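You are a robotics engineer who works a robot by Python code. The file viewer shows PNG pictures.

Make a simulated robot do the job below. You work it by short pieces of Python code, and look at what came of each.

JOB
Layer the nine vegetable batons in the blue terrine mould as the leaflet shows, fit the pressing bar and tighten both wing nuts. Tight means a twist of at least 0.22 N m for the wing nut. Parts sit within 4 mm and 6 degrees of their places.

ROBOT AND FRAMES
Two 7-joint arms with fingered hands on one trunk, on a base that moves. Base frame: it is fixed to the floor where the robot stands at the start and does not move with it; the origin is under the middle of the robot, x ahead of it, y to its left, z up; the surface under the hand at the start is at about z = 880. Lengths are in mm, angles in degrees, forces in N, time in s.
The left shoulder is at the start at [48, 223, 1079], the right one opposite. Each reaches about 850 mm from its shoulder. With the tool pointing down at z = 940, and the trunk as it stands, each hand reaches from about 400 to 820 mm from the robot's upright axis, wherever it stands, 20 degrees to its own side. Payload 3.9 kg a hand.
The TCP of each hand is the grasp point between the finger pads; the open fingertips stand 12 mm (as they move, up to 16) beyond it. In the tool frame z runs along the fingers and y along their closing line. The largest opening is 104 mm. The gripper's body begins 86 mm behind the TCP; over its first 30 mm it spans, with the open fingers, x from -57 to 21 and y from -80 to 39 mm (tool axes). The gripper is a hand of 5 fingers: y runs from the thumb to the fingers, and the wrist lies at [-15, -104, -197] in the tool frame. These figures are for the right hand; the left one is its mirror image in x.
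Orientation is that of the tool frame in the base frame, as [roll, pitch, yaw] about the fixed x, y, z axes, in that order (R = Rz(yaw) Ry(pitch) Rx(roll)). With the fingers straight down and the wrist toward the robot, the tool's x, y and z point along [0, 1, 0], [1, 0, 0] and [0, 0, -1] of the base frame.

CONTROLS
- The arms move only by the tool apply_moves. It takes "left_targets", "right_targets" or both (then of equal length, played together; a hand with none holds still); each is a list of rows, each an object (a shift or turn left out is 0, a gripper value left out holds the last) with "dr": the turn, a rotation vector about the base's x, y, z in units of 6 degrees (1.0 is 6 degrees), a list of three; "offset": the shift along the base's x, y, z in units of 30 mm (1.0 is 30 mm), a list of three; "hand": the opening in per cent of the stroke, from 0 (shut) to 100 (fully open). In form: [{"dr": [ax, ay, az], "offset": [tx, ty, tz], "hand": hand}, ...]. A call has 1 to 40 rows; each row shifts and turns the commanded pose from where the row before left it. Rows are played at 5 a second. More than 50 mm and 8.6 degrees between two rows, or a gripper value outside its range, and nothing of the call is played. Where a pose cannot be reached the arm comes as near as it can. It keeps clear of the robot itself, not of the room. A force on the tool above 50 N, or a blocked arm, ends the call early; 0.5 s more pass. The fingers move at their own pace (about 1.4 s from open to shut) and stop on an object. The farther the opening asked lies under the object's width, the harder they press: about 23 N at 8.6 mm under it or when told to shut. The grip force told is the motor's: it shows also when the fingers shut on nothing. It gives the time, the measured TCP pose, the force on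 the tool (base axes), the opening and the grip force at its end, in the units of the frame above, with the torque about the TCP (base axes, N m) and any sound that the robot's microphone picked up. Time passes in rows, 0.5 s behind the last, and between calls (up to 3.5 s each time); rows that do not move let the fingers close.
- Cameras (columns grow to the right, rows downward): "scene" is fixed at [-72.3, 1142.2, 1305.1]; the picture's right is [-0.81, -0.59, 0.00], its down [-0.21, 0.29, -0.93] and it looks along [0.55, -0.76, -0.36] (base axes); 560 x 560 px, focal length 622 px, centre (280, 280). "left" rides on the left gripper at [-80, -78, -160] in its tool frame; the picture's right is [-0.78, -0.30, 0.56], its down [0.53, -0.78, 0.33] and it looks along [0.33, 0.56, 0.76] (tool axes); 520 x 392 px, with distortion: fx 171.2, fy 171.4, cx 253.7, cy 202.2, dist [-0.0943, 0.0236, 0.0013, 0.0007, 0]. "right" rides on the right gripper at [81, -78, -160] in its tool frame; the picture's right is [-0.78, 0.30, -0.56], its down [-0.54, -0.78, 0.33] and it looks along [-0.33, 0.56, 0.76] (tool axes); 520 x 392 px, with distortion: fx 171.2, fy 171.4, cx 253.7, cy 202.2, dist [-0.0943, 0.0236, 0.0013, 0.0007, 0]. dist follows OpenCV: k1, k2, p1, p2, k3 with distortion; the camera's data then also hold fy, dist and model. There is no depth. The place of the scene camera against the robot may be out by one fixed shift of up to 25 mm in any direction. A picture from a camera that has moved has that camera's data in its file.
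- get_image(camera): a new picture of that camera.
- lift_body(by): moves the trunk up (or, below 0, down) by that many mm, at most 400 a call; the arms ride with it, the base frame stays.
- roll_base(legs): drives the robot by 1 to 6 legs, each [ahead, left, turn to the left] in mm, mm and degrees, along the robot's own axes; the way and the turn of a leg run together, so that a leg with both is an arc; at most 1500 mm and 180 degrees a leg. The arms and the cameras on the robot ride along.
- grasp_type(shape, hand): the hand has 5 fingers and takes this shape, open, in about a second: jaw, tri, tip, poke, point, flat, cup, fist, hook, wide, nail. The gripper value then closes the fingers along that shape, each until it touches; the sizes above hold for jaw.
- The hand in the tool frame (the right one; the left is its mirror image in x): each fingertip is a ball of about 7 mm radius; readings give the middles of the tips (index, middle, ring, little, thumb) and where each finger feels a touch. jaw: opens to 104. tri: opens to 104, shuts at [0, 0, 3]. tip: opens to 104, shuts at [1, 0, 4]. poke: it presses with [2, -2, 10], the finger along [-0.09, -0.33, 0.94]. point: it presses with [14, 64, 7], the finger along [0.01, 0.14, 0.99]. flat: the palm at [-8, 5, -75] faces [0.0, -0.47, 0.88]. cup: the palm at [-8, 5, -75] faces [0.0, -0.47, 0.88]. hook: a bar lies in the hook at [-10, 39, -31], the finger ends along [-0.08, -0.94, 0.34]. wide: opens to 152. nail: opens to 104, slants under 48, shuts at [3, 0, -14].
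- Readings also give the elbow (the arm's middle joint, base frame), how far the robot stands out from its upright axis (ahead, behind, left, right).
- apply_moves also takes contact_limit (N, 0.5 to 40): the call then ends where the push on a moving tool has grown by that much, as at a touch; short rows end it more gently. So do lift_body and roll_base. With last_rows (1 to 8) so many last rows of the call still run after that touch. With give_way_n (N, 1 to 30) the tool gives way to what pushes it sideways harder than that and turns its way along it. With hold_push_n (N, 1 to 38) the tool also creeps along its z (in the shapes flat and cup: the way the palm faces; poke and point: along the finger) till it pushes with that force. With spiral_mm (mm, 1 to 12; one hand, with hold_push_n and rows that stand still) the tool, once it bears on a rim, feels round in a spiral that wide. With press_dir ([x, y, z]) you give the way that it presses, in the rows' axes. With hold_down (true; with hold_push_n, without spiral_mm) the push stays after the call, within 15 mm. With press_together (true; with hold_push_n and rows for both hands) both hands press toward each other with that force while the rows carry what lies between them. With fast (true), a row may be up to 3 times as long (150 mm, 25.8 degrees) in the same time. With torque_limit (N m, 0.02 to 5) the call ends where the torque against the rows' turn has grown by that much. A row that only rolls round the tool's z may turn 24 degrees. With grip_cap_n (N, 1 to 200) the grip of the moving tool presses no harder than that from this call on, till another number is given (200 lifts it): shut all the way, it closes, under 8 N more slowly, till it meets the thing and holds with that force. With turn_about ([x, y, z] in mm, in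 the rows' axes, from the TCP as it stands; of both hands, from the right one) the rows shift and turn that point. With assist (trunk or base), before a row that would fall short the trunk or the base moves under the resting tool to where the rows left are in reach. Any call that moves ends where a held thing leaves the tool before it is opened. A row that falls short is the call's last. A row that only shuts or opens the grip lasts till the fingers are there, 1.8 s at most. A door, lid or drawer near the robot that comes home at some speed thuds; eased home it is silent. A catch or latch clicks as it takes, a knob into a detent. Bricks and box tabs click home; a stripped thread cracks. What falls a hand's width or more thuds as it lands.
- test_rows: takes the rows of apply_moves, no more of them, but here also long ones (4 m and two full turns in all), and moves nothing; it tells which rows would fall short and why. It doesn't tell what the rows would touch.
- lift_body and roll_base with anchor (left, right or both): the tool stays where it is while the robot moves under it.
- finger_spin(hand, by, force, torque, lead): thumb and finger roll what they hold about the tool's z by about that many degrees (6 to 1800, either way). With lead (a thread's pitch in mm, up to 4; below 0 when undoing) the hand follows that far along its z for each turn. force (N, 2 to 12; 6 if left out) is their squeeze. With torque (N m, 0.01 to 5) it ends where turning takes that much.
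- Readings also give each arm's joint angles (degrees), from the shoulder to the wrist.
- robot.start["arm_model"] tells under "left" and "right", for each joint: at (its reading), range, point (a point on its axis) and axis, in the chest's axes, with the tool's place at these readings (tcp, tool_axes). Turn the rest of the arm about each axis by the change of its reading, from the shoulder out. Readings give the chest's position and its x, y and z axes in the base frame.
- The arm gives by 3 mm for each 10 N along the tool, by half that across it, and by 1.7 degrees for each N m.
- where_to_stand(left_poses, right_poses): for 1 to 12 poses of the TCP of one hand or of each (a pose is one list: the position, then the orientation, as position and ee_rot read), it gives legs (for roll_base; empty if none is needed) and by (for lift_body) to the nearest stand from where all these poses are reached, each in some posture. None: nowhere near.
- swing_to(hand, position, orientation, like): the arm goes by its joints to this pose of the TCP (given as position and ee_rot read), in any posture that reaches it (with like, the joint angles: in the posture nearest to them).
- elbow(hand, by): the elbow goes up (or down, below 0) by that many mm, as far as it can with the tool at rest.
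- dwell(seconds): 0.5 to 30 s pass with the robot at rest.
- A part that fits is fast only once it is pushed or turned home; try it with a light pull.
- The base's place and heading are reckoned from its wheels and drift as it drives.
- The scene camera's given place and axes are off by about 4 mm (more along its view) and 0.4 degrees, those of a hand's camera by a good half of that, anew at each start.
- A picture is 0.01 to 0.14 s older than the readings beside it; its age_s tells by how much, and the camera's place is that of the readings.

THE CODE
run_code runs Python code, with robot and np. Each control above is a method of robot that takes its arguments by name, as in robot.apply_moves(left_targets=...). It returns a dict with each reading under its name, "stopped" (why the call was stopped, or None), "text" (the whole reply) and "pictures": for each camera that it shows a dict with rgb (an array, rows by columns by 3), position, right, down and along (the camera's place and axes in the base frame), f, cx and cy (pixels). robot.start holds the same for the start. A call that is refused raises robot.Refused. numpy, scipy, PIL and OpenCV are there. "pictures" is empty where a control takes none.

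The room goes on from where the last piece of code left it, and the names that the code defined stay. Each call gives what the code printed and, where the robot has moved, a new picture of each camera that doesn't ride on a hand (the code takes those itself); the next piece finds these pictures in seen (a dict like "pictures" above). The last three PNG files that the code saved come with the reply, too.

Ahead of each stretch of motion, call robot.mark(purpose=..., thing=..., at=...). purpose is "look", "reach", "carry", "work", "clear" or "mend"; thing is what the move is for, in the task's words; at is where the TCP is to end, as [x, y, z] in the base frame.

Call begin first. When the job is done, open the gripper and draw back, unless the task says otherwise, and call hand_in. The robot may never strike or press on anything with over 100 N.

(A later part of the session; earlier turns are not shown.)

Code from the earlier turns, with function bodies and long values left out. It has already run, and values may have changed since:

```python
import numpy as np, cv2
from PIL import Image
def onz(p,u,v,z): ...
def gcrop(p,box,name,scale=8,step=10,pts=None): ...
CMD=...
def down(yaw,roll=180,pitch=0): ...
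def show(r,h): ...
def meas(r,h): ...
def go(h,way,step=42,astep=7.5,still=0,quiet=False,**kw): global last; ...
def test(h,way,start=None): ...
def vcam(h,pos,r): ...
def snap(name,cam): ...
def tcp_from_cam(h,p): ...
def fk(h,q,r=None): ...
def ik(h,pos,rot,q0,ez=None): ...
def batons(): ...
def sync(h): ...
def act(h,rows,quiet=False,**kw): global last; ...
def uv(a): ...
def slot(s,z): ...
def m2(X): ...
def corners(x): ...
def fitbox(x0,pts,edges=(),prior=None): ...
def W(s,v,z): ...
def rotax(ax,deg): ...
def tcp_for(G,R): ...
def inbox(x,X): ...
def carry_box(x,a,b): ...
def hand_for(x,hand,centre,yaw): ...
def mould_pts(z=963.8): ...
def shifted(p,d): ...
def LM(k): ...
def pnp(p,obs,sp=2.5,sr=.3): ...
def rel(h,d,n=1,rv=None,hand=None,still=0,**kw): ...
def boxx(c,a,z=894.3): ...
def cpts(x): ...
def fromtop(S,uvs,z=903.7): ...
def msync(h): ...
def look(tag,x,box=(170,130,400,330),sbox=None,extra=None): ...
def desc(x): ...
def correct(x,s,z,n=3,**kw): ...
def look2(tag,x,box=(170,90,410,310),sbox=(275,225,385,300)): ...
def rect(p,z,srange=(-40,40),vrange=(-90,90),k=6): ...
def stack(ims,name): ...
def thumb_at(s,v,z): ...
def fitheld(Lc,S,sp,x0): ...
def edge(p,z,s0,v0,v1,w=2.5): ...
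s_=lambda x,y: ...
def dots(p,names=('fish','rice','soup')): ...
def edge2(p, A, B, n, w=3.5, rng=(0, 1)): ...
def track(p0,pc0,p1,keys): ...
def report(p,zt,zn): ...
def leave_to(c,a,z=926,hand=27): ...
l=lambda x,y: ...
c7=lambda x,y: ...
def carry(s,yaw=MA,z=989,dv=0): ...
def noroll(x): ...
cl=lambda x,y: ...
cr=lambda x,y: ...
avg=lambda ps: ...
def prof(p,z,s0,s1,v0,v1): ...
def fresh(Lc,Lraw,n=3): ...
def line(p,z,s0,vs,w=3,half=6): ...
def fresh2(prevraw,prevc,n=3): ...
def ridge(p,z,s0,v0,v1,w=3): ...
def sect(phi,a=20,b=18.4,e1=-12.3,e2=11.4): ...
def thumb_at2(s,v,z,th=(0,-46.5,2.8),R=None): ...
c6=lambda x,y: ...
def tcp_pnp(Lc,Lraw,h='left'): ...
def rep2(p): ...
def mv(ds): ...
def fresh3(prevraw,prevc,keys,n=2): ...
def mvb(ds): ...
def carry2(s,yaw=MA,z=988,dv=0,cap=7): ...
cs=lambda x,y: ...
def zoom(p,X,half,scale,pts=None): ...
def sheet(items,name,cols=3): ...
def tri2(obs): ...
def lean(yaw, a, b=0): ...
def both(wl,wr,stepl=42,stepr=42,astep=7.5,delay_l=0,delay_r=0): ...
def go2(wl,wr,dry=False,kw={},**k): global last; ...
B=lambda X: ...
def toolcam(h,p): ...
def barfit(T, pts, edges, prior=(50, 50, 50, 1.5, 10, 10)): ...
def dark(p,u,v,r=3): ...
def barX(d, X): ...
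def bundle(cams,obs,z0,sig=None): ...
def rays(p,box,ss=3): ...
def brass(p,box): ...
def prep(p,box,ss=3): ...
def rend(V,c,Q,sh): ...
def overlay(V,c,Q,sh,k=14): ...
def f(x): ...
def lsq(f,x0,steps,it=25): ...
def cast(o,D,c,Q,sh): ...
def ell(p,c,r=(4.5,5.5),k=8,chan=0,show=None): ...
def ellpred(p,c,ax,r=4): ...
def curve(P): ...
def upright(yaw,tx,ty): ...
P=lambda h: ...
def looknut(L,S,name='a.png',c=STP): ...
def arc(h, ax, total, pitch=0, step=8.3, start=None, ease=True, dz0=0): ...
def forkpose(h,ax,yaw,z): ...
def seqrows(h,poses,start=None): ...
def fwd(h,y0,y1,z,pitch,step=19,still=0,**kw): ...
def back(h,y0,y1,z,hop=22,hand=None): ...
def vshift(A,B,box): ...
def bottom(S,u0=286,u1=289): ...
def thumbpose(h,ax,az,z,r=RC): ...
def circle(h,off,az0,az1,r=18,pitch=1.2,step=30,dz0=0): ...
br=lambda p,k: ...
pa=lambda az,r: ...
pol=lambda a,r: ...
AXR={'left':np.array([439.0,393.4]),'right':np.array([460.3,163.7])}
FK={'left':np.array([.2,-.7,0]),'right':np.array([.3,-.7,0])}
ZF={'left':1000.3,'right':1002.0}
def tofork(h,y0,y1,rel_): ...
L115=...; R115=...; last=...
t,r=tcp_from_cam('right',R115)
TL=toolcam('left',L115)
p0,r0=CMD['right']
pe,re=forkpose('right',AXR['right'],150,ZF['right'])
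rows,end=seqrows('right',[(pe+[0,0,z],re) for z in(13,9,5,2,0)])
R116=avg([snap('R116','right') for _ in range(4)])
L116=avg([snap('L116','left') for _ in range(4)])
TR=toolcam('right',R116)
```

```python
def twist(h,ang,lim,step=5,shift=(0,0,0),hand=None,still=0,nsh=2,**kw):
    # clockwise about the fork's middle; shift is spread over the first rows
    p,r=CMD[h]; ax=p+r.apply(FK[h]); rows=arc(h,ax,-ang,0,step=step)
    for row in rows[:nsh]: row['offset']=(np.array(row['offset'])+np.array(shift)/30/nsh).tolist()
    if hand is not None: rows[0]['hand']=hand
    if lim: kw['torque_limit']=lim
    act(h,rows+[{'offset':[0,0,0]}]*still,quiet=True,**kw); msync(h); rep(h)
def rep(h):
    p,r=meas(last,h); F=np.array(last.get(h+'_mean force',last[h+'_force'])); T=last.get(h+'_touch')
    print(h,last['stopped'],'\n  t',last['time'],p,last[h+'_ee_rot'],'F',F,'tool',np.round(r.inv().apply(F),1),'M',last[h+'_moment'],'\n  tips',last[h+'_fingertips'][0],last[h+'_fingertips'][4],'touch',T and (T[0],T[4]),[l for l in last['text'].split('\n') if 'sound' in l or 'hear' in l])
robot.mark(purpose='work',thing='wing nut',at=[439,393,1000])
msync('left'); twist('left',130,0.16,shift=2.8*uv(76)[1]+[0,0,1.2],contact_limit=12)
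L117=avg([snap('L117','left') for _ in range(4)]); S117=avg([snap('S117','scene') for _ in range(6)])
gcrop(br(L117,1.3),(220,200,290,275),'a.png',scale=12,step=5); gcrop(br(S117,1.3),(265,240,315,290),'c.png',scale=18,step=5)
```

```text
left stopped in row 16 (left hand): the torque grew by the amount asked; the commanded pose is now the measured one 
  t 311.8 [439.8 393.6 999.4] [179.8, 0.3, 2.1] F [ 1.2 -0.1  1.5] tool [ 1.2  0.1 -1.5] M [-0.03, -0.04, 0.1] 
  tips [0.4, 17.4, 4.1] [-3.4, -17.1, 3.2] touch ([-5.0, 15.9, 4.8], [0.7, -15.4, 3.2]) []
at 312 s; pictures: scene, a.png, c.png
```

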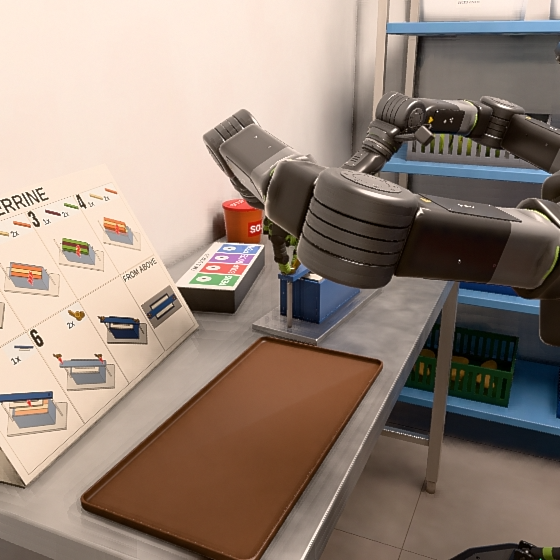

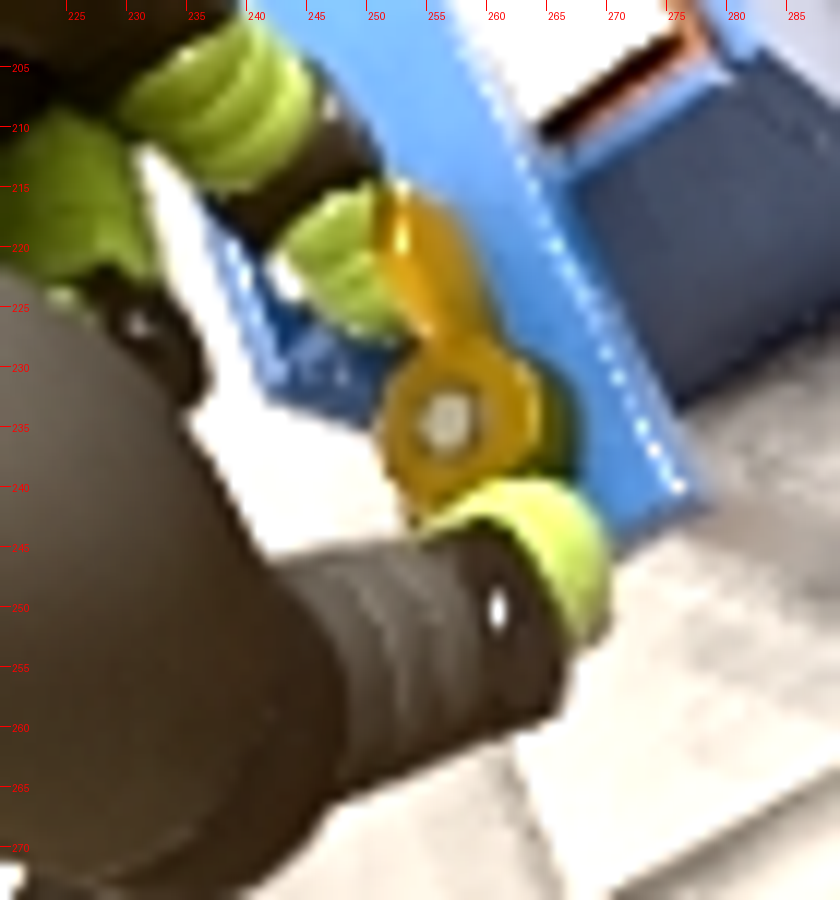

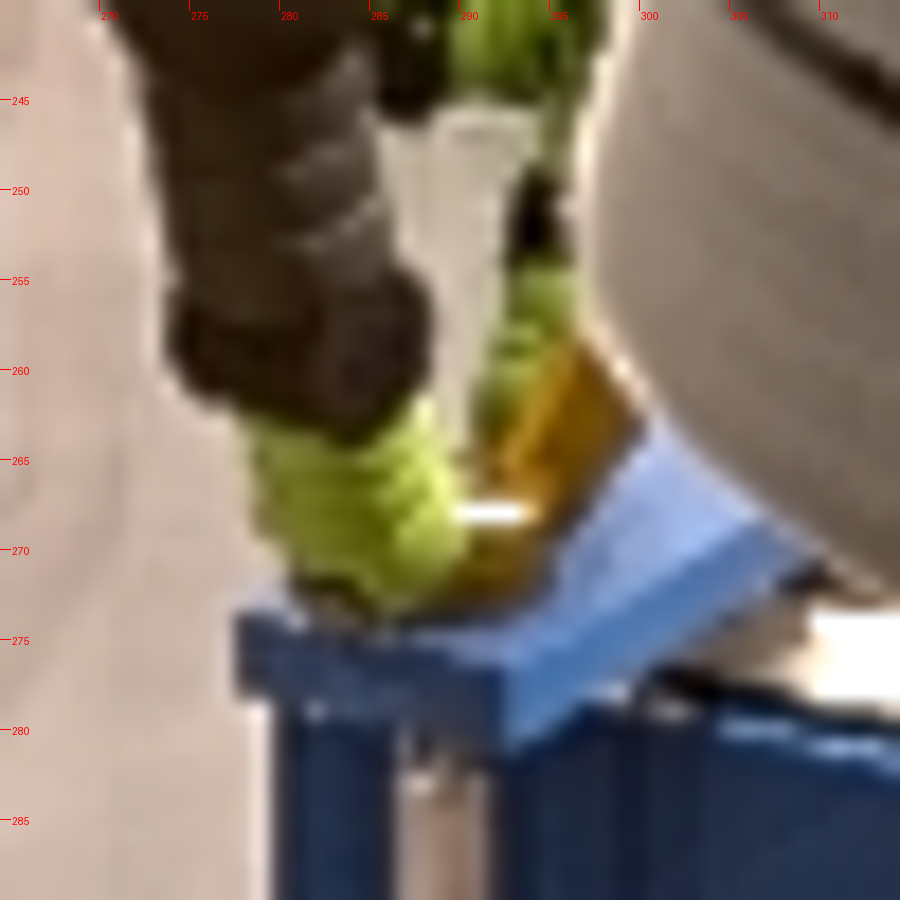

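```python
robot.mark(purpose='work',thing='wing nut',at=[459,164,1002])
msync('right'); twist('right',110,0.12,shift=2.2*uv(150)[1],hand=20,contact_limit=12); rep('left')
R118=avg([snap('R118','right') for _ in range(4)])
gcrop(br(R118,1.3),(215,200,285,275),'b.png',scale=12,step=5)
```

```text
right stopped in row 7 (right hand): the torque grew by the amount asked; the commanded pose is now the measured one 
  t 313.8 [ 458.1  165.2 1003.3] [-180.0, 0.2, 121.3] F [-2.3 -0.7  1.3] tool [ 0.6 -2.3 -1.3] M [0.02, 0.0, 0.19] 
  tips [-0.1, 22.0, 4.6] [-0.7, -21.6, 2.3] touch ([-3.8, 19.6, 4.4], [3.6, -18.5, 3.2]) []
left stopped in row 7 (right hand): the torque grew by the amount asked; the commanded pose is now the measured one 
  t 313.8 [440.1 393.2 999.4] [179.9, 0.3, 2.1] F [-0.8  0.   1.8] tool [-0.8 -0.  -1.8] M [-0.04, 0.02, 0.1] 
  tips [0.4, 17.4, 4.1] [-3.7, -17.4, 3.3] touch ([-5.6, 15.2, 3.6], [0.5, -16.5, 3.2]) []
at 314 s; pictures: scene, b.png
```

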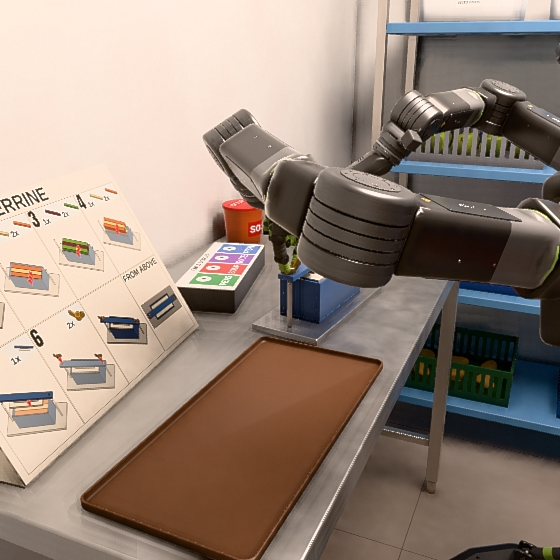

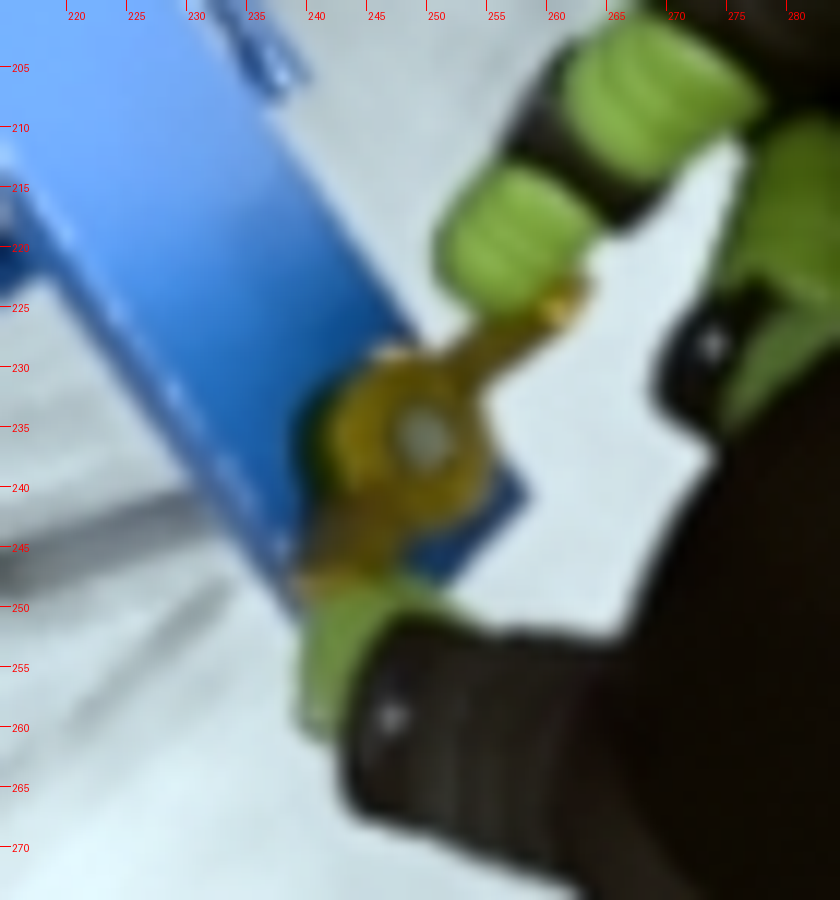

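```python
robot.mark(purpose='work',thing='wing nut',at=[440,393,1000])
msync('left'); twist('left',64,0.14,step=4,contact_limit=12); rep('right')
L119=avg([snap('L119','left') for _ in range(4)]); S119=avg([snap('S119','scene') for _ in range(6)])
gcrop(br(L119,1.3),(220,200,290,275),'a.png',scale=12,step=5); gcrop(br(S119,1.3),(265,240,315,290),'c.png',scale=18,step=5)
print([ (robot.get_image(camera='scene').get('left_moment')) for _ in range(3)])
```

```text
left stopped in row 7 (left hand): the torque grew by the amount asked; the commanded pose is now the measured one 
  t 316.7 [440.2 393.1 999.7] [179.7, 0.0, -19.5] F [ 1.6 -0.4 -0.5] tool [ 1.6 -0.2  0.5] M [0.0, -0.02, 0.14] 
  tips [0.3, 18.0, 4.4] [-6.4, -17.3, 2.5] touch ([-5.1, 18.0, 3.6], [0.2, -16.4, 0.9]) []
right stopped in row 7 (left hand): the torque grew by the amount asked; the commanded pose is now the measured one 
  t 316.7 [ 458.6  165.4 1005.3] [-179.9, 0.2, 121.6] F [0.5 1.9 0.8] tool [ 1.4  1.4 -0.8] M [0.01, -0.01, 0.14] 
  tips [1.0, 17.1, 4.3] [-4.0, -17.4, 3.3] touch ([-4.8, 16.6, 5.0], [1.7, -15.2, 1.1]) []
[None, None, None]
at 317 s; pictures: scene, a.png, c.png
```

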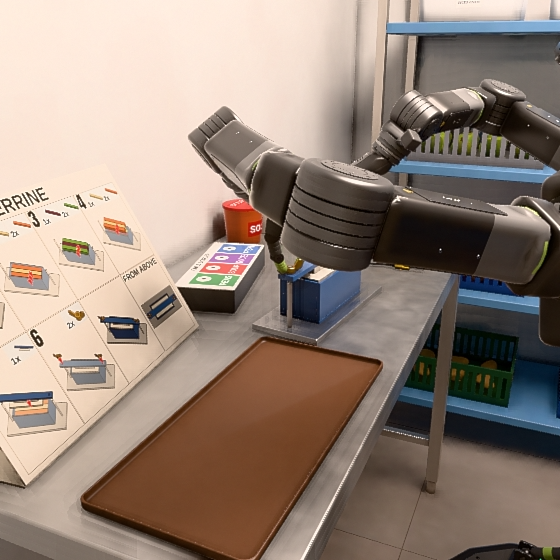

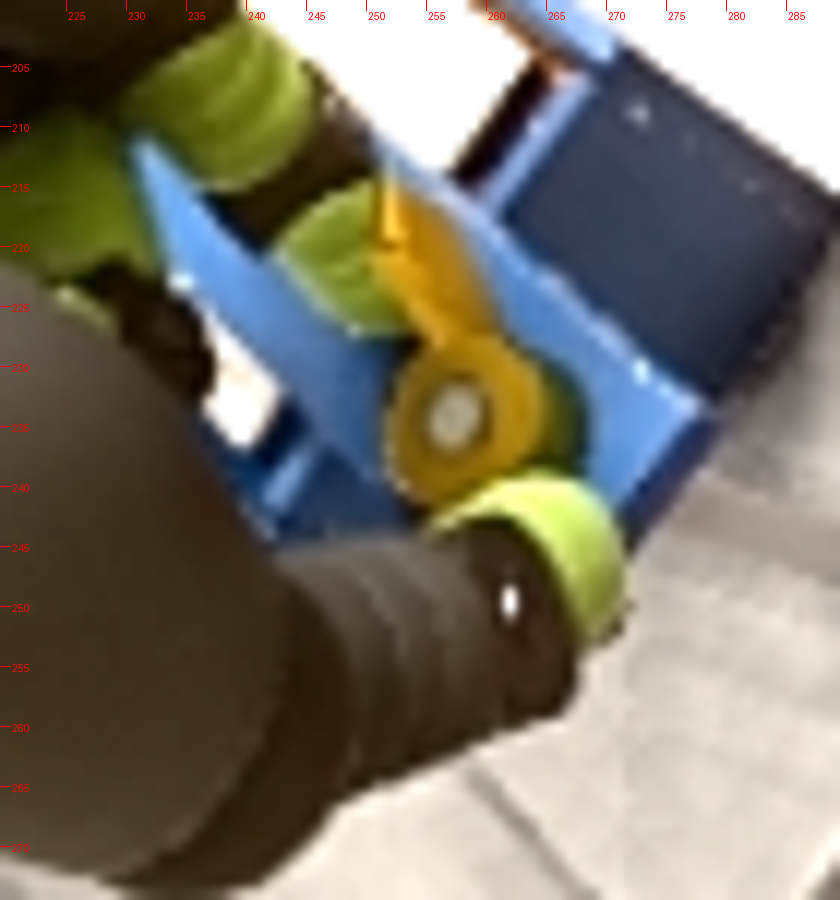

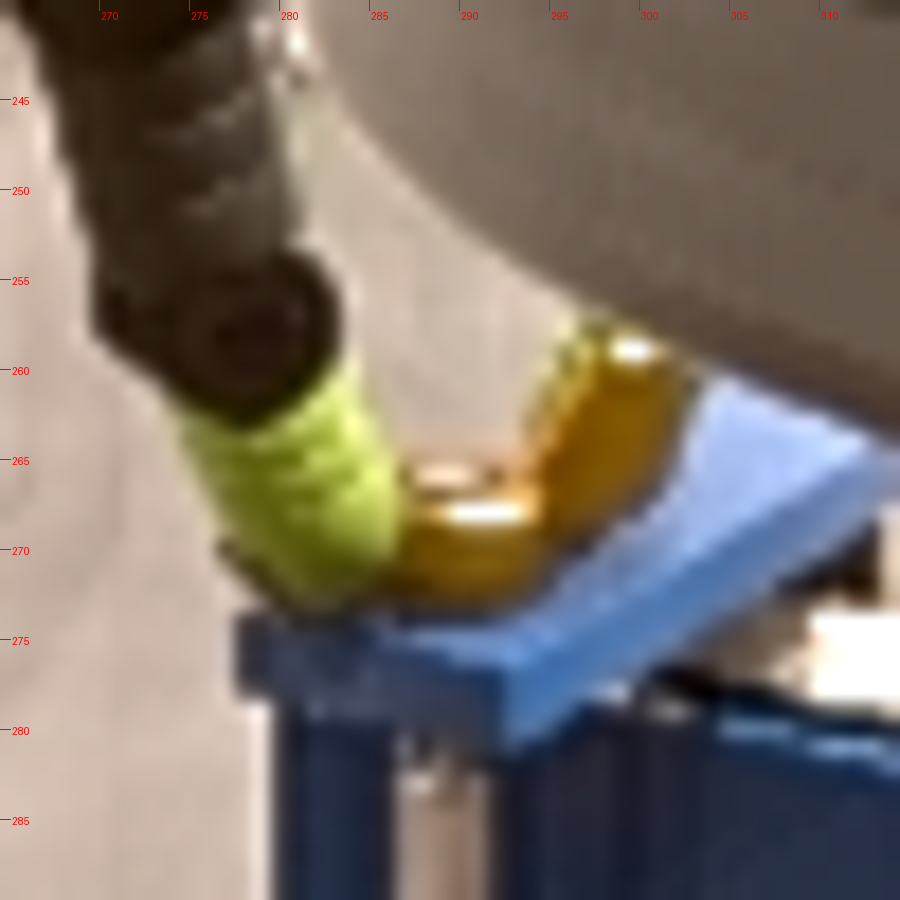

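```python
msync('left'); twist('left',54,0.19,step=3,shift=(0,0,1.2),contact_limit=12); rep('right')
L120=avg([snap('L120','left') for _ in range(4)]); S120=avg([snap('S120','scene') for _ in range(6)])
gcrop(br(L120,1.3),(220,200,290,275),'a.png',scale=12,step=5); gcrop(br(S120,1.3),(265,240,315,290),'c.png',scale=18,step=5)
```

```text
left stopped in row 8 (left hand): the torque grew by the amount asked; the commanded pose is now the measured one 
  t 320.6 [ 442.1  393.2 1000.8] [179.2, 0.1, -40.0] F [ 0.9 -0.8 -0.2] tool [1.2 0.  0.2] M [0.01, 0.01, 0.32] 
  tips [0.1, 19.0, 5.0] [-8.0, -17.2, 2.9] touch ([-4.2, 20.0, 2.3], [-2.3, -18.1, -0.8]) []
right stopped in row 8 (left hand): the torque grew by the amount asked; the commanded pose is now the measured one 
  t 320.6 [ 458.3  165.4 1005. ] [-179.9, 0.0, 121.8] F [1.5 1.5 0.4] tool [ 0.5  2.1 -0.4] M [0.04, 0.03, 0.14] 
  tips [-0.4, 17.5, 4.7] [-3.5, -18.7, 1.6] touch ([-3.8, 15.3, 4.6], [2.2, -15.9, 2.4]) []
at 321 s; pictures: scene, a.png, c.png
```

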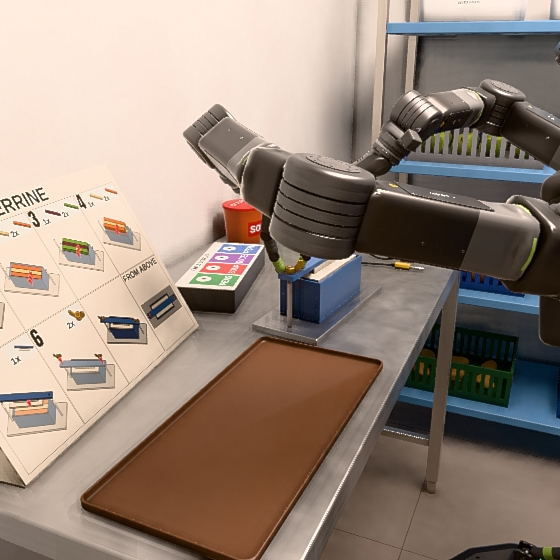

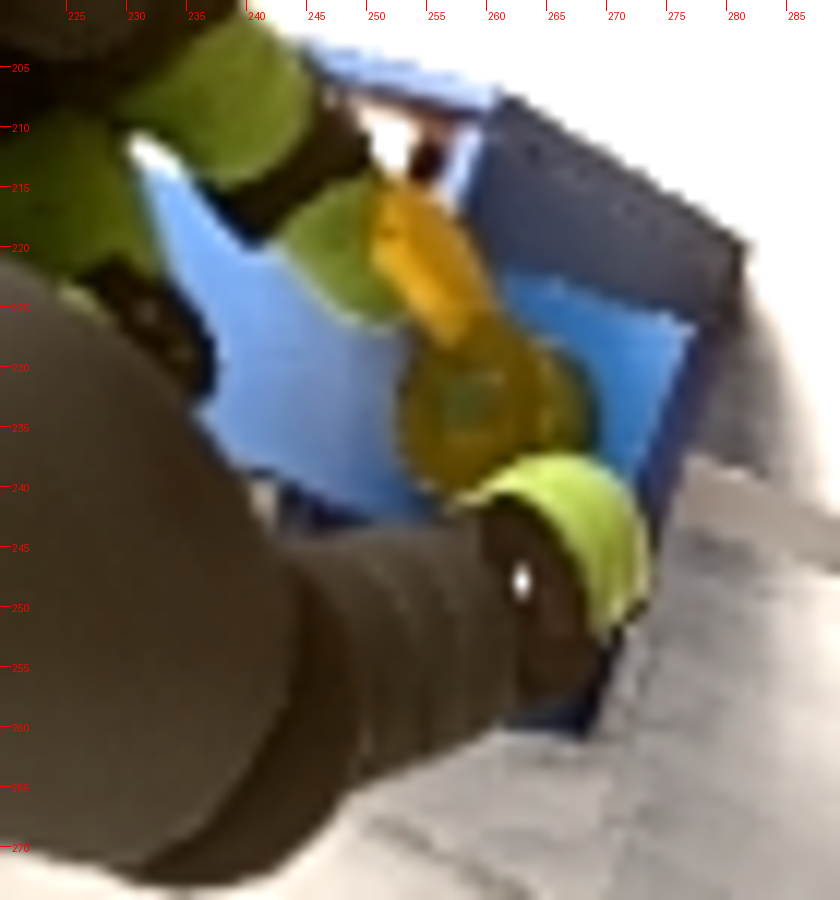

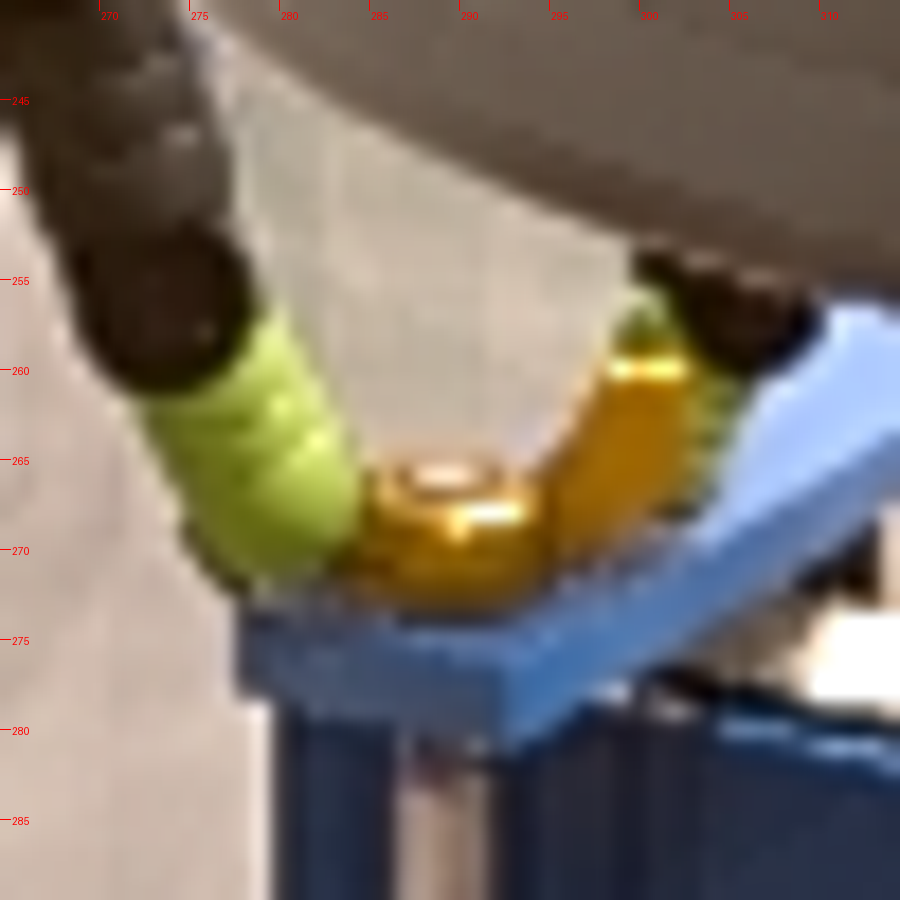

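```python
robot.mark(purpose='work',thing='wing nut',at=[458,165,1003])
msync('right'); twist('right',60,0.20,step=3,shift=(.4,.5,-1.5),contact_limit=12); rep('left')
R121=avg([snap('R121','right') for _ in range(4)]); S121=avg([snap('S121','scene') for _ in range(6)])
gcrop(br(R121,1.3),(215,200,285,275),'b.png',scale=12,step=5); gcrop(br(S121,1.3),(265,240,315,290),'c.png',scale=18,step=5)
```

```text
right stopped in row 6 (right hand): the torque grew by the amount asked; the commanded pose is now the measured one 
  t 323.1 [ 458.7  167.1 1003.8] [179.7, 0.0, 108.1] F [0.8 0.2 0.9] tool [-0.1  0.8 -0.9] M [0.04, 0.05, 0.21] 
  tips [0.9, 17.1, 4.1] [-6.8, -19.4, 2.0] touch ([-4.6, 16.1, 5.7], [-0.1, -17.3, 0.3]) []
left stopped in row 6 (right hand): the torque grew by the amount asked; the commanded pose is now the measured one 
  t 323.1 [ 442.3  393.5 1000.8] [179.3, -0.1, -39.6] F [-1.6 -0.8  0.3] tool [-0.7  1.6 -0.3] M [-0.01, 0.0, 0.26] 
  tips [0.1, 19.0, 5.0] [-8.0, -17.2, 2.9] touch ([-5.3, 20.5, 0.9], [-2.2, -17.4, -1.4]) []
at 323 s; pictures: scene, b.png, c.png
```

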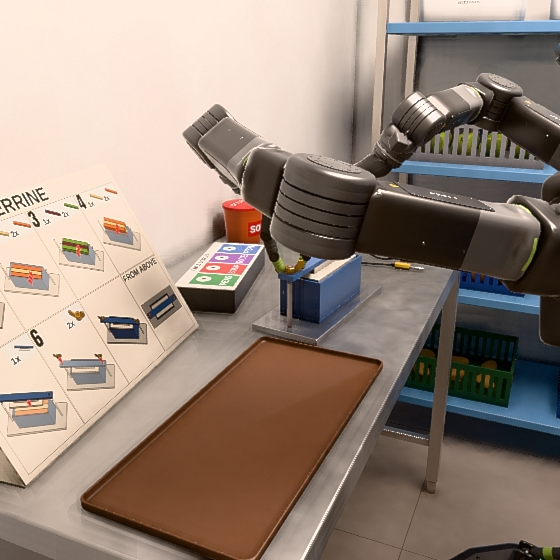

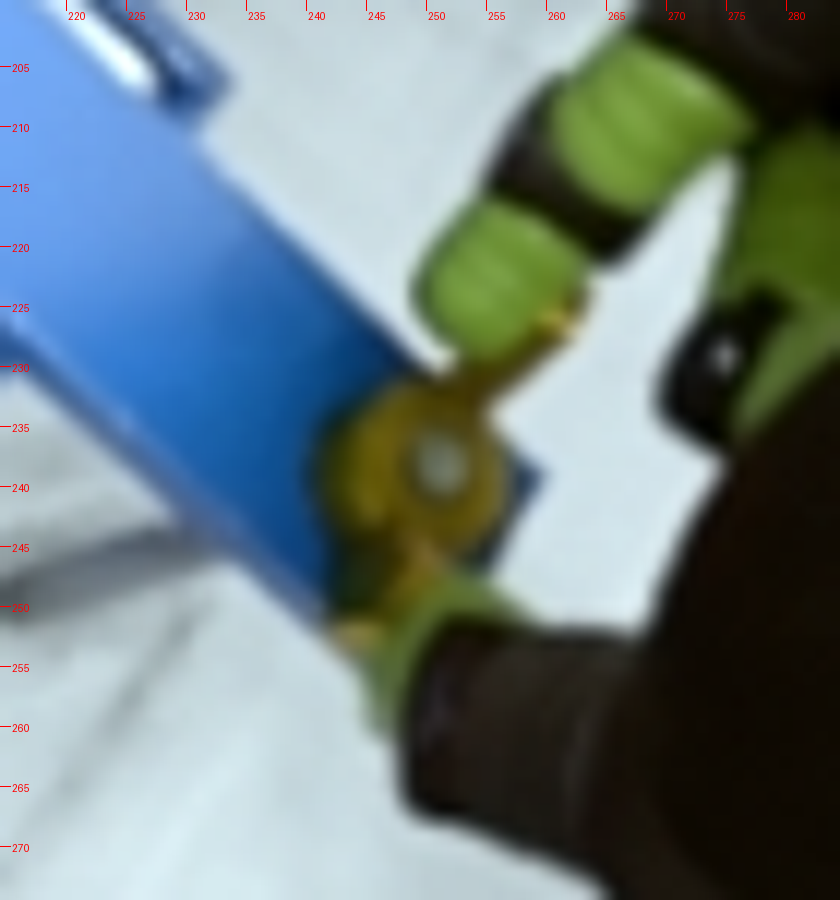

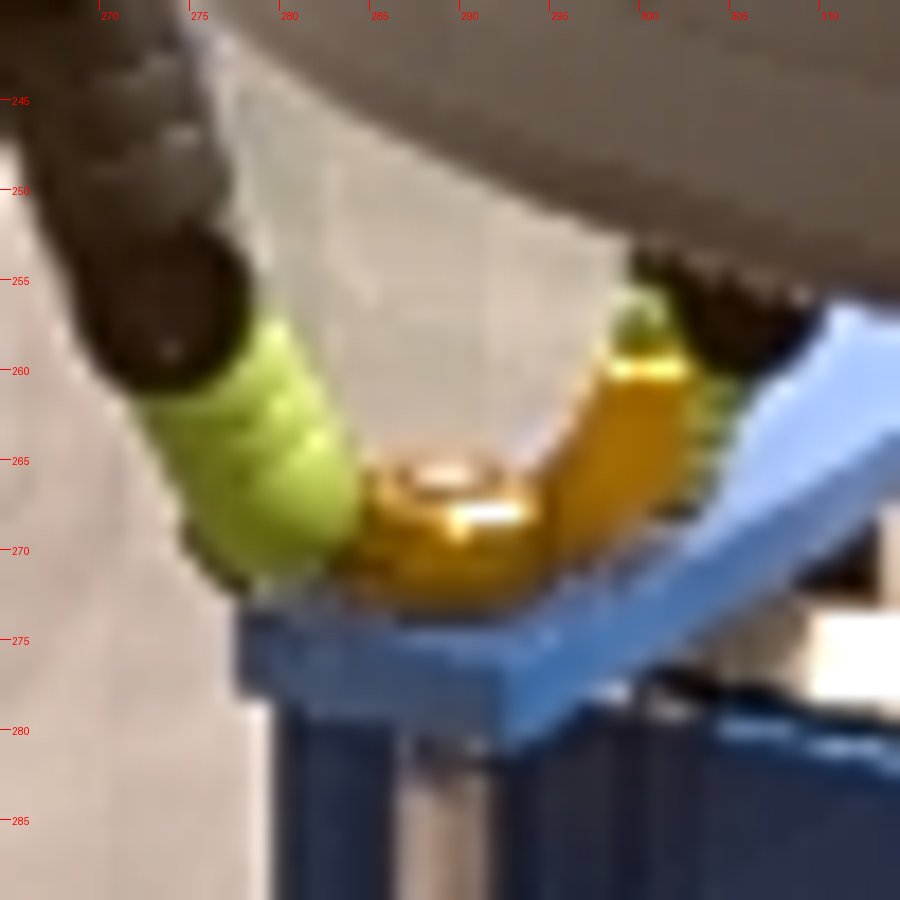

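```python
msync('right'); twist('right',20,0.28,step=2.5,shift=(0,0,-.8),still=1,contact_limit=12); rep('left')
R122=avg([snap('R122','right') for _ in range(4)])
gcrop(br(R122,1.3),(215,200,285,275),'b.png',scale=12,step=5)
```

```text
right None 
  t 327.1 [ 459.1  167.7 1003.9] [179.2, -0.5, 88.4] F [1.5 4.1 2.4] tool [ 4.2  1.4 -2.3] M [0.13, -0.05, 0.45] 
  tips [1.7, 16.1, 4.3] [-8.6, -17.9, 2.0] touch ([-3.4, 17.2, 8.7], [-4.0, -19.0, -0.1]) []
left None 
  t 327.1 [ 442.3  393.6 1000.8] [179.2, 0.0, -39.6] F [-2.1 -0.6 -0.5] tool [-1.2  1.8  0.5] M [-0.01, -0.01, 0.27] 
  tips [0.1, 19.0, 5.0] [-7.1, -16.4, 3.4] touch ([-5.2, 20.0, 1.0], [-2.2, -17.2, -0.9]) []
at 327 s; pictures: scene, b.png
```

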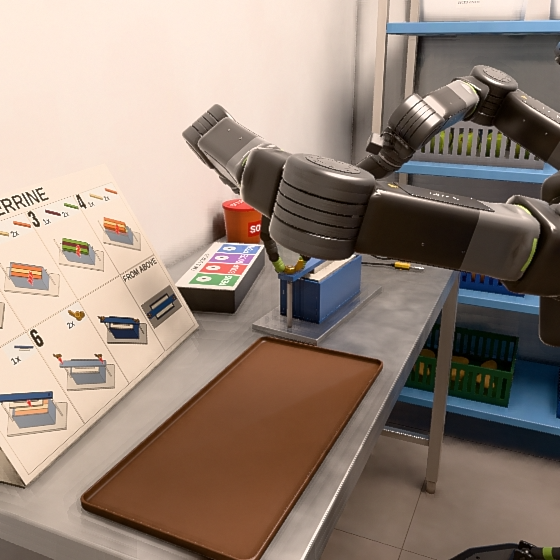

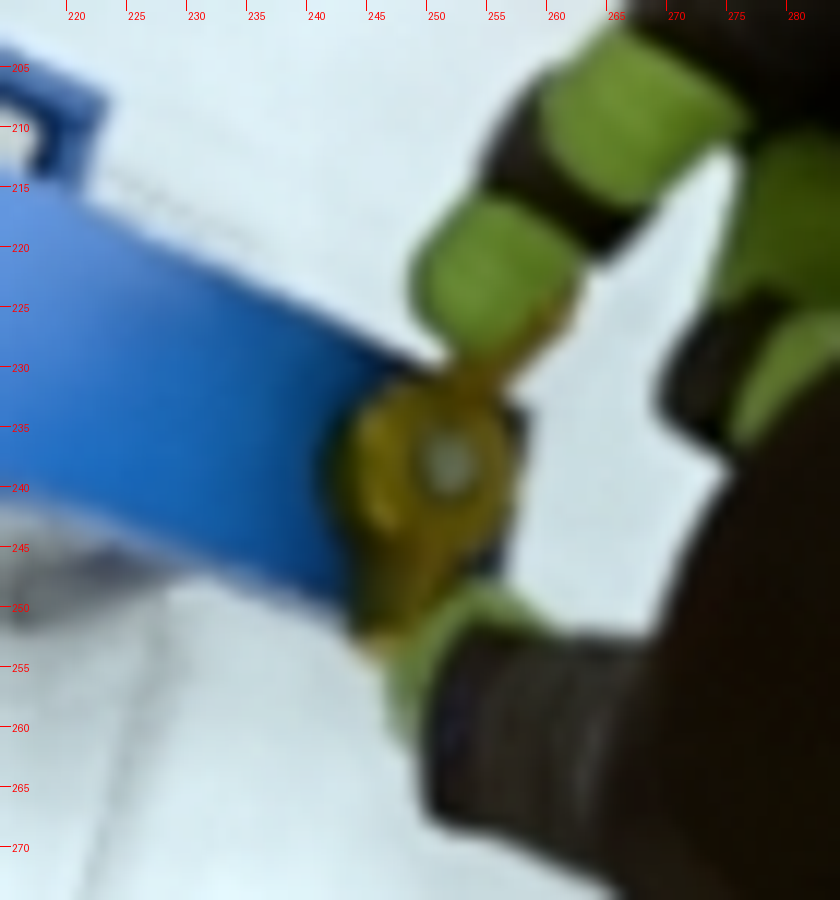

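```python
robot.mark(purpose='work',thing='wing nut',at=[442,393,1001])
msync('left'); twist('left',6,0.2,step=2,still=1,contact_limit=12); rep('right'); print([k for k in last if 'sound' in k or 'hear' in k])
L123=avg([snap('L123','left') for _ in range(4)]); S123=avg([snap('S123','scene') for _ in range(6)])
gcrop(br(L123,1.3),(220,200,290,275),'a.png',scale=12,step=5); gcrop(br(S123,1.3),(265,240,315,290),'c.png',scale=18,step=5)
```

```text
left None 
  t 328.8 [ 440.2  392.9 1000.5] [179.5, -0.4, -45.6] F [-5.  -0.6  0.1] tool [-3.1  4.  -0.1] M [-0.01, 0.01, 0.24] 
  tips [1.5, 21.2, 5.2] [-7.7, -17.1, 3.0] touch ([-2.3, 19.5, 0.3], [-2.1, -17.9, -2.5]) []
right None 
  t 328.8 [ 459.   167.7 1003.9] [179.2, -0.5, 88.4] F [1.2 3.5 2.3] tool [ 3.6  1.1 -2.3] M [0.08, -0.03, 0.46] 
  tips [1.7, 16.1, 4.3] [-8.6, -17.9, 2.0] touch ([-2.9, 16.8, 8.7], [-3.5, -19.5, -1.1]) []
[]
at 329 s; pictures: scene, a.png, c.png
```

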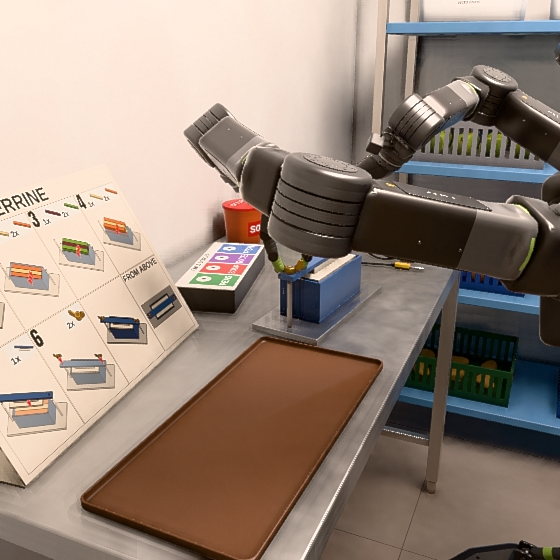

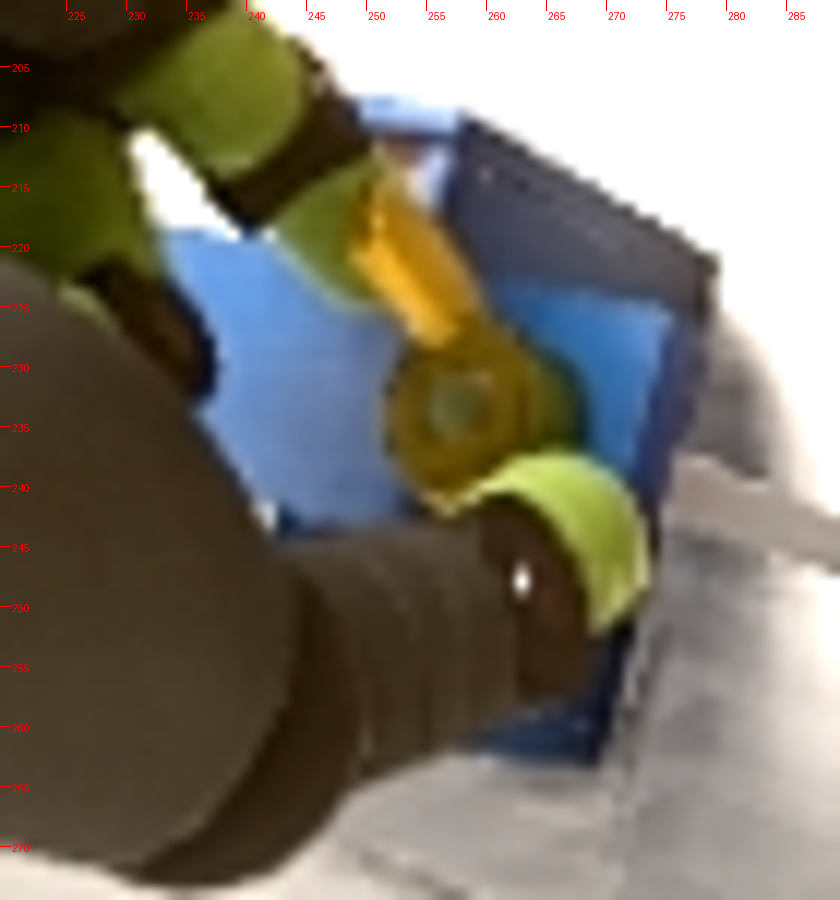

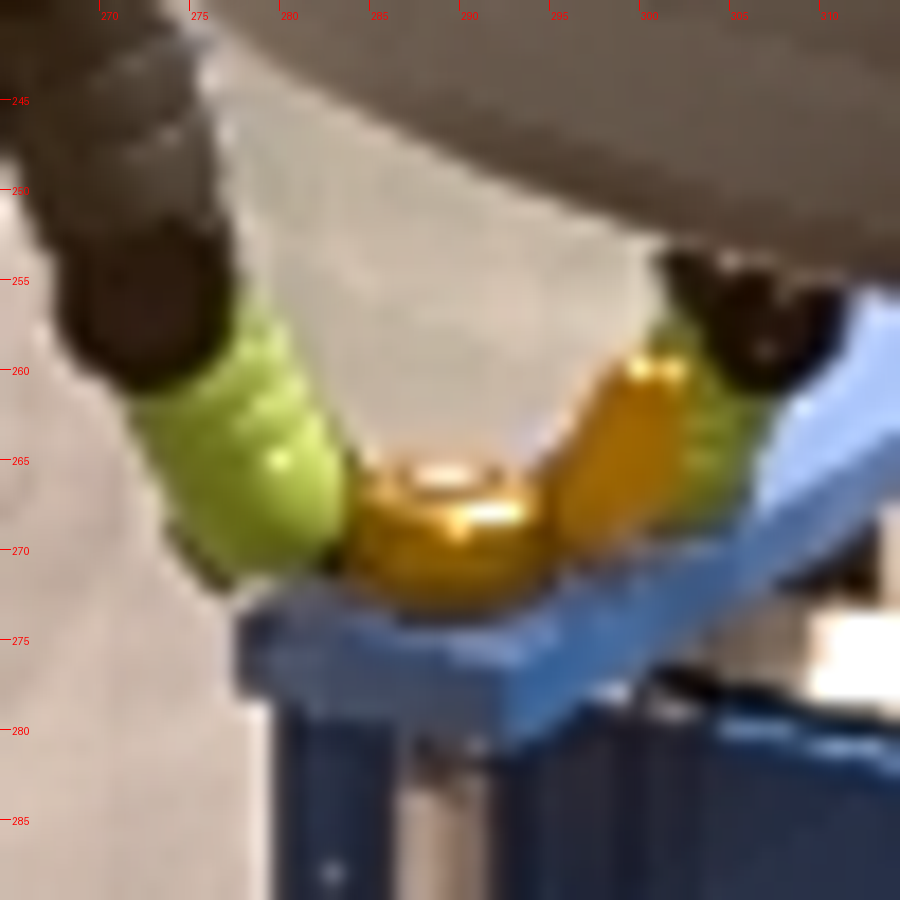

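```python
robot.mark(purpose='mend',thing='wing nut',at=[440,393,1000])
msync('left'); p,r=CMD['left']; ax=p+r.apply([-2,-.5,0])
rows=arc('left',ax,14,0,step=7); rows[1]['hand']=12; rows[0]['offset'][2]-=.7/30
act('left',rows+[{'offset':[0,0,0]}],quiet=True,grip_cap_n=12); rep('left'); print(last['left_finger_gap'],last['left_gripper_force'])
M0=last['left_moment'][2]
robot.mark(purpose='work',thing='wing nut',at=[440,393,1000])
msync('left'); twist('left',24,float(np.clip(0.43-M0,.1,.42)),step=2.4,still=1,contact_limit=12); rep('right')
L124=avg([snap('L124','left') for _ in range(4)]); S124=avg([snap('S124','scene') for _ in range(6)])
gcrop(br(L124,1.3),(220,200,290,275),'a.png',scale=12,step=5); gcrop(br(S124,1.3),(265,240,315,290),'c.png',scale=18,step=5)
```

```text
left None 
  t 329.9 [ 442.7  393.6 1000.4] [179.3, 0.1, -31.9] F [-1.4  0.9  0.9] tool [-1.7 -0.  -0.9] M [-0.03, 0.02, 0.11] 
  tips [-0.2, 12.7, 3.6] [-5.7, -11.7, 1.8] touch ([-2.8, 10.9, 4.2], [-0.8, -10.1, 3.1]) []
15.9 5.5
left stopped in row 8 (left hand): the torque grew by the amount asked; the commanded pose is now the measured one 
  t 332.4 [ 442.9  391.9 1000.2] [179.0, -0.2, -46.7] F [1.3 0.8 1.9] tool [ 0.3 -1.5 -1.9] M [-0.02, -0.03, 0.33] 
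  tips [-1.5, 13.5, 3.5] [-10.4, -10.3, 2.0] touch ([-3.7, 14.7, 0.3], [-4.6, -13.5, -3.9]) []
right stopped in row 8 (left hand): the torque grew by the amount asked; the commanded pose is now the measured one 
  t 332.4 [ 459.1  167.8 1003.9] [179.4, -0.5, 89.2] F [1.3 1.9 1.1] tool [ 1.9  1.3 -1.1] M [0.09, 0.02, 0.41] 
  tips [0.8, 17.4, 3.3] [-8.6, -17.9, 2.0] touch ([-3.3, 16.7, 7.8], [-4.8, -18.4, -1.8]) []
at 332 s; pictures: scene, a.png, c.png
```

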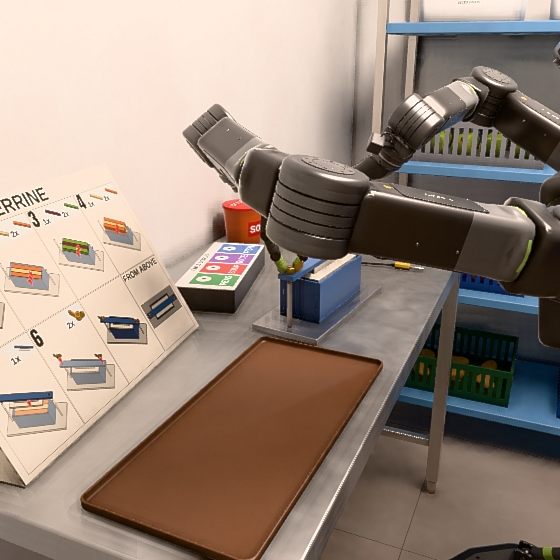

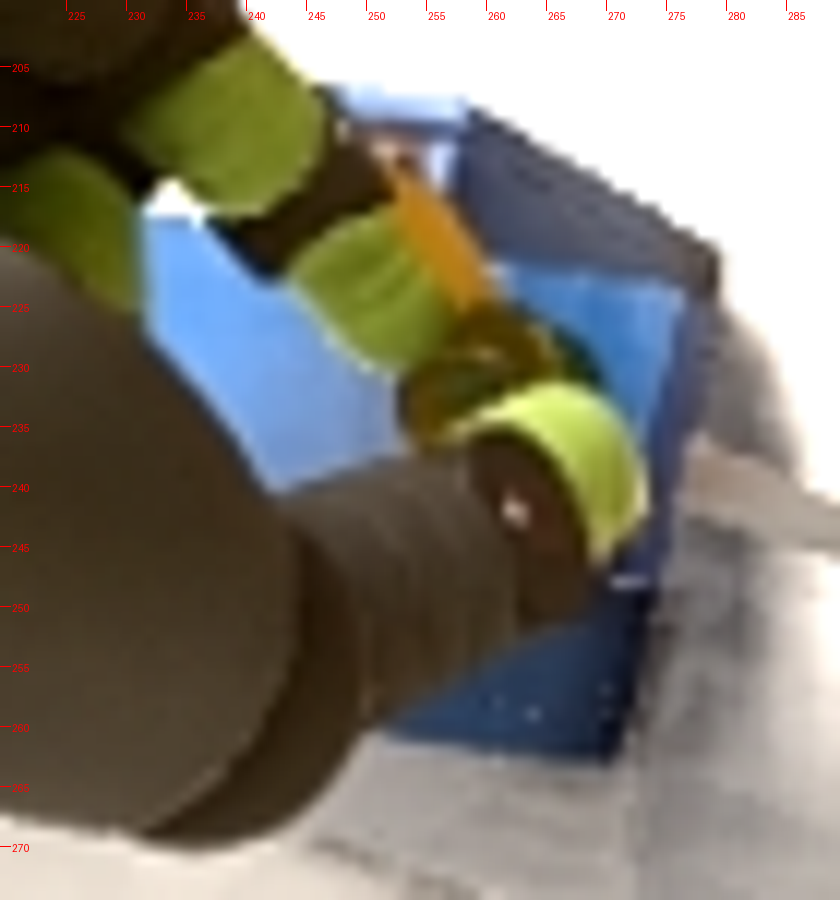

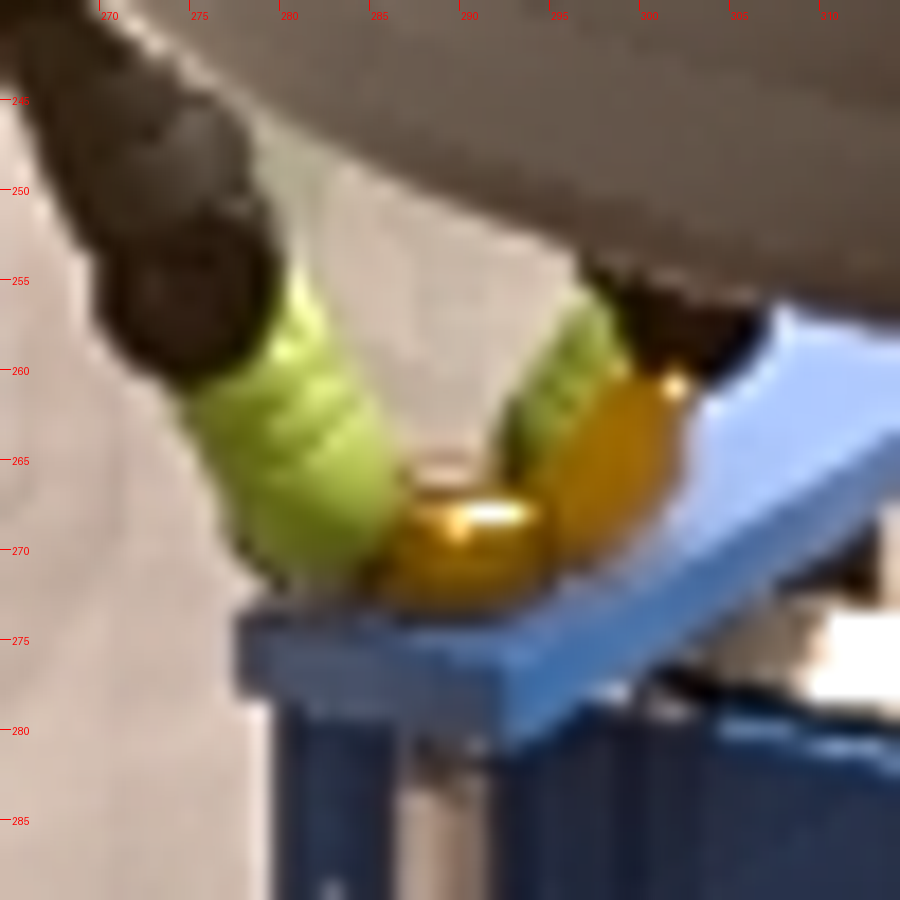

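```python
robot.mark(purpose='clear',thing='wing nut',at=[380,470,1130])
msync('left'); msync('right'); pl,rl=CMD['left']; pr,rr=CMD['right']
pl0=np.array([440.5,393.5,1001.]); pr0=np.array([459.5,165.5,1004.])
wl=[(pl0,down(-23),None,4),(pl0+[0,0,7],down(-15),30,7),(pl0+[0,0,40],down(-5),60,17),([425,420,1095],down(18),100,30),([385,470,1135],down(42),None,26)]
wr=[(pr0,down(113),None,4),(pr0+[0,0,7],down(120),30,7),(pr0+[0,0,40],down(120),60,17),([448,130,1098],down(114),100,30),([415,50,1138],down(105),None,32)]
print(go2(wl,wr,dry=True,astep=8.3)[1].split('\n')[0])
go2(wl,wr,astep=8.3); print([l for l in last['text'].split('\n') if 'sound' in l or 'hear' in l])
L125=avg([snap('L125','left') for _ in range(4)]); R125=avg([snap('R125','right') for _ in range(4)]); S125=avg([snap('S125','scene') for _ in range(6)])
Image.fromarray(L125['rgb']).resize((1560,1176),Image.BICUBIC).save('l.png'); Image.fromarray(R125['rgb']).resize((1560,1176),Image.BICUBIC).save('r.png')
gcrop(S125,(200,160,440,350),'c.png',scale=6,step=20)
```

```text
every row is in reach
t 335.6 stopped None
  left_position [383.1, 470.0, 1136.0]
  left_ee_rot [-179.9, -0.1, 41.2]
  left_force [-0.2, 0.1, -0.1]
  left_moment [0.0, -0.01, 0.02]
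  left_finger_gap 97.6
  left_gripper_force 0.0
  left_shape tip
  left_fingertips [[-0.5, 59.3, 1.6], [9.0, -4.1, -47.8], [24.8, -6.5, -55.4], [35.4, -8.9, -61.7], [0.3, -58.3, 1.2]]
  left_joint angles [150.9, 76.6, -103.1, 102.6, 122.7, -89.3, -13.8]
  left joints allow a turn about the tool's z of [70.0, -160.0]
  right joints allow a turn about the tool's z of [130.0, -50.0]
  err [-1.9  0.   1. ]
t 335.6 stopped None
  right_position [417.2, 51.8, 1138.3]
  right_ee_rot [179.8, 0.0, 104.2]
  right_force [0.0, 0.3, 0.3]
  right_moment [-0.02, 0.05, 0.02]
  right_finger_gap 103.3
  right_gripper_force 0.1
  right_shape tip
  right_fingertips [[0.6, 58.7, 1.9], [-9.3, -3.4, -46.9], [-25.2, -7.4, -56.2], [-36.0, -7.7, -62.1], [-0.1, -59.0, 2.1]]
  right_joint angles [134.9, 37.5, -83.4, 112.6, -84.1, 88.0, -116.0]
  left joints allow a turn about the tool's z of [70.0, -160.0]
  right joints allow a turn about the tool's z of [130.0, -50.0]
  err [2.2 1.8 0.3]
[]
at 337 s; pictures: scene, l.png, r.png, c.png
```

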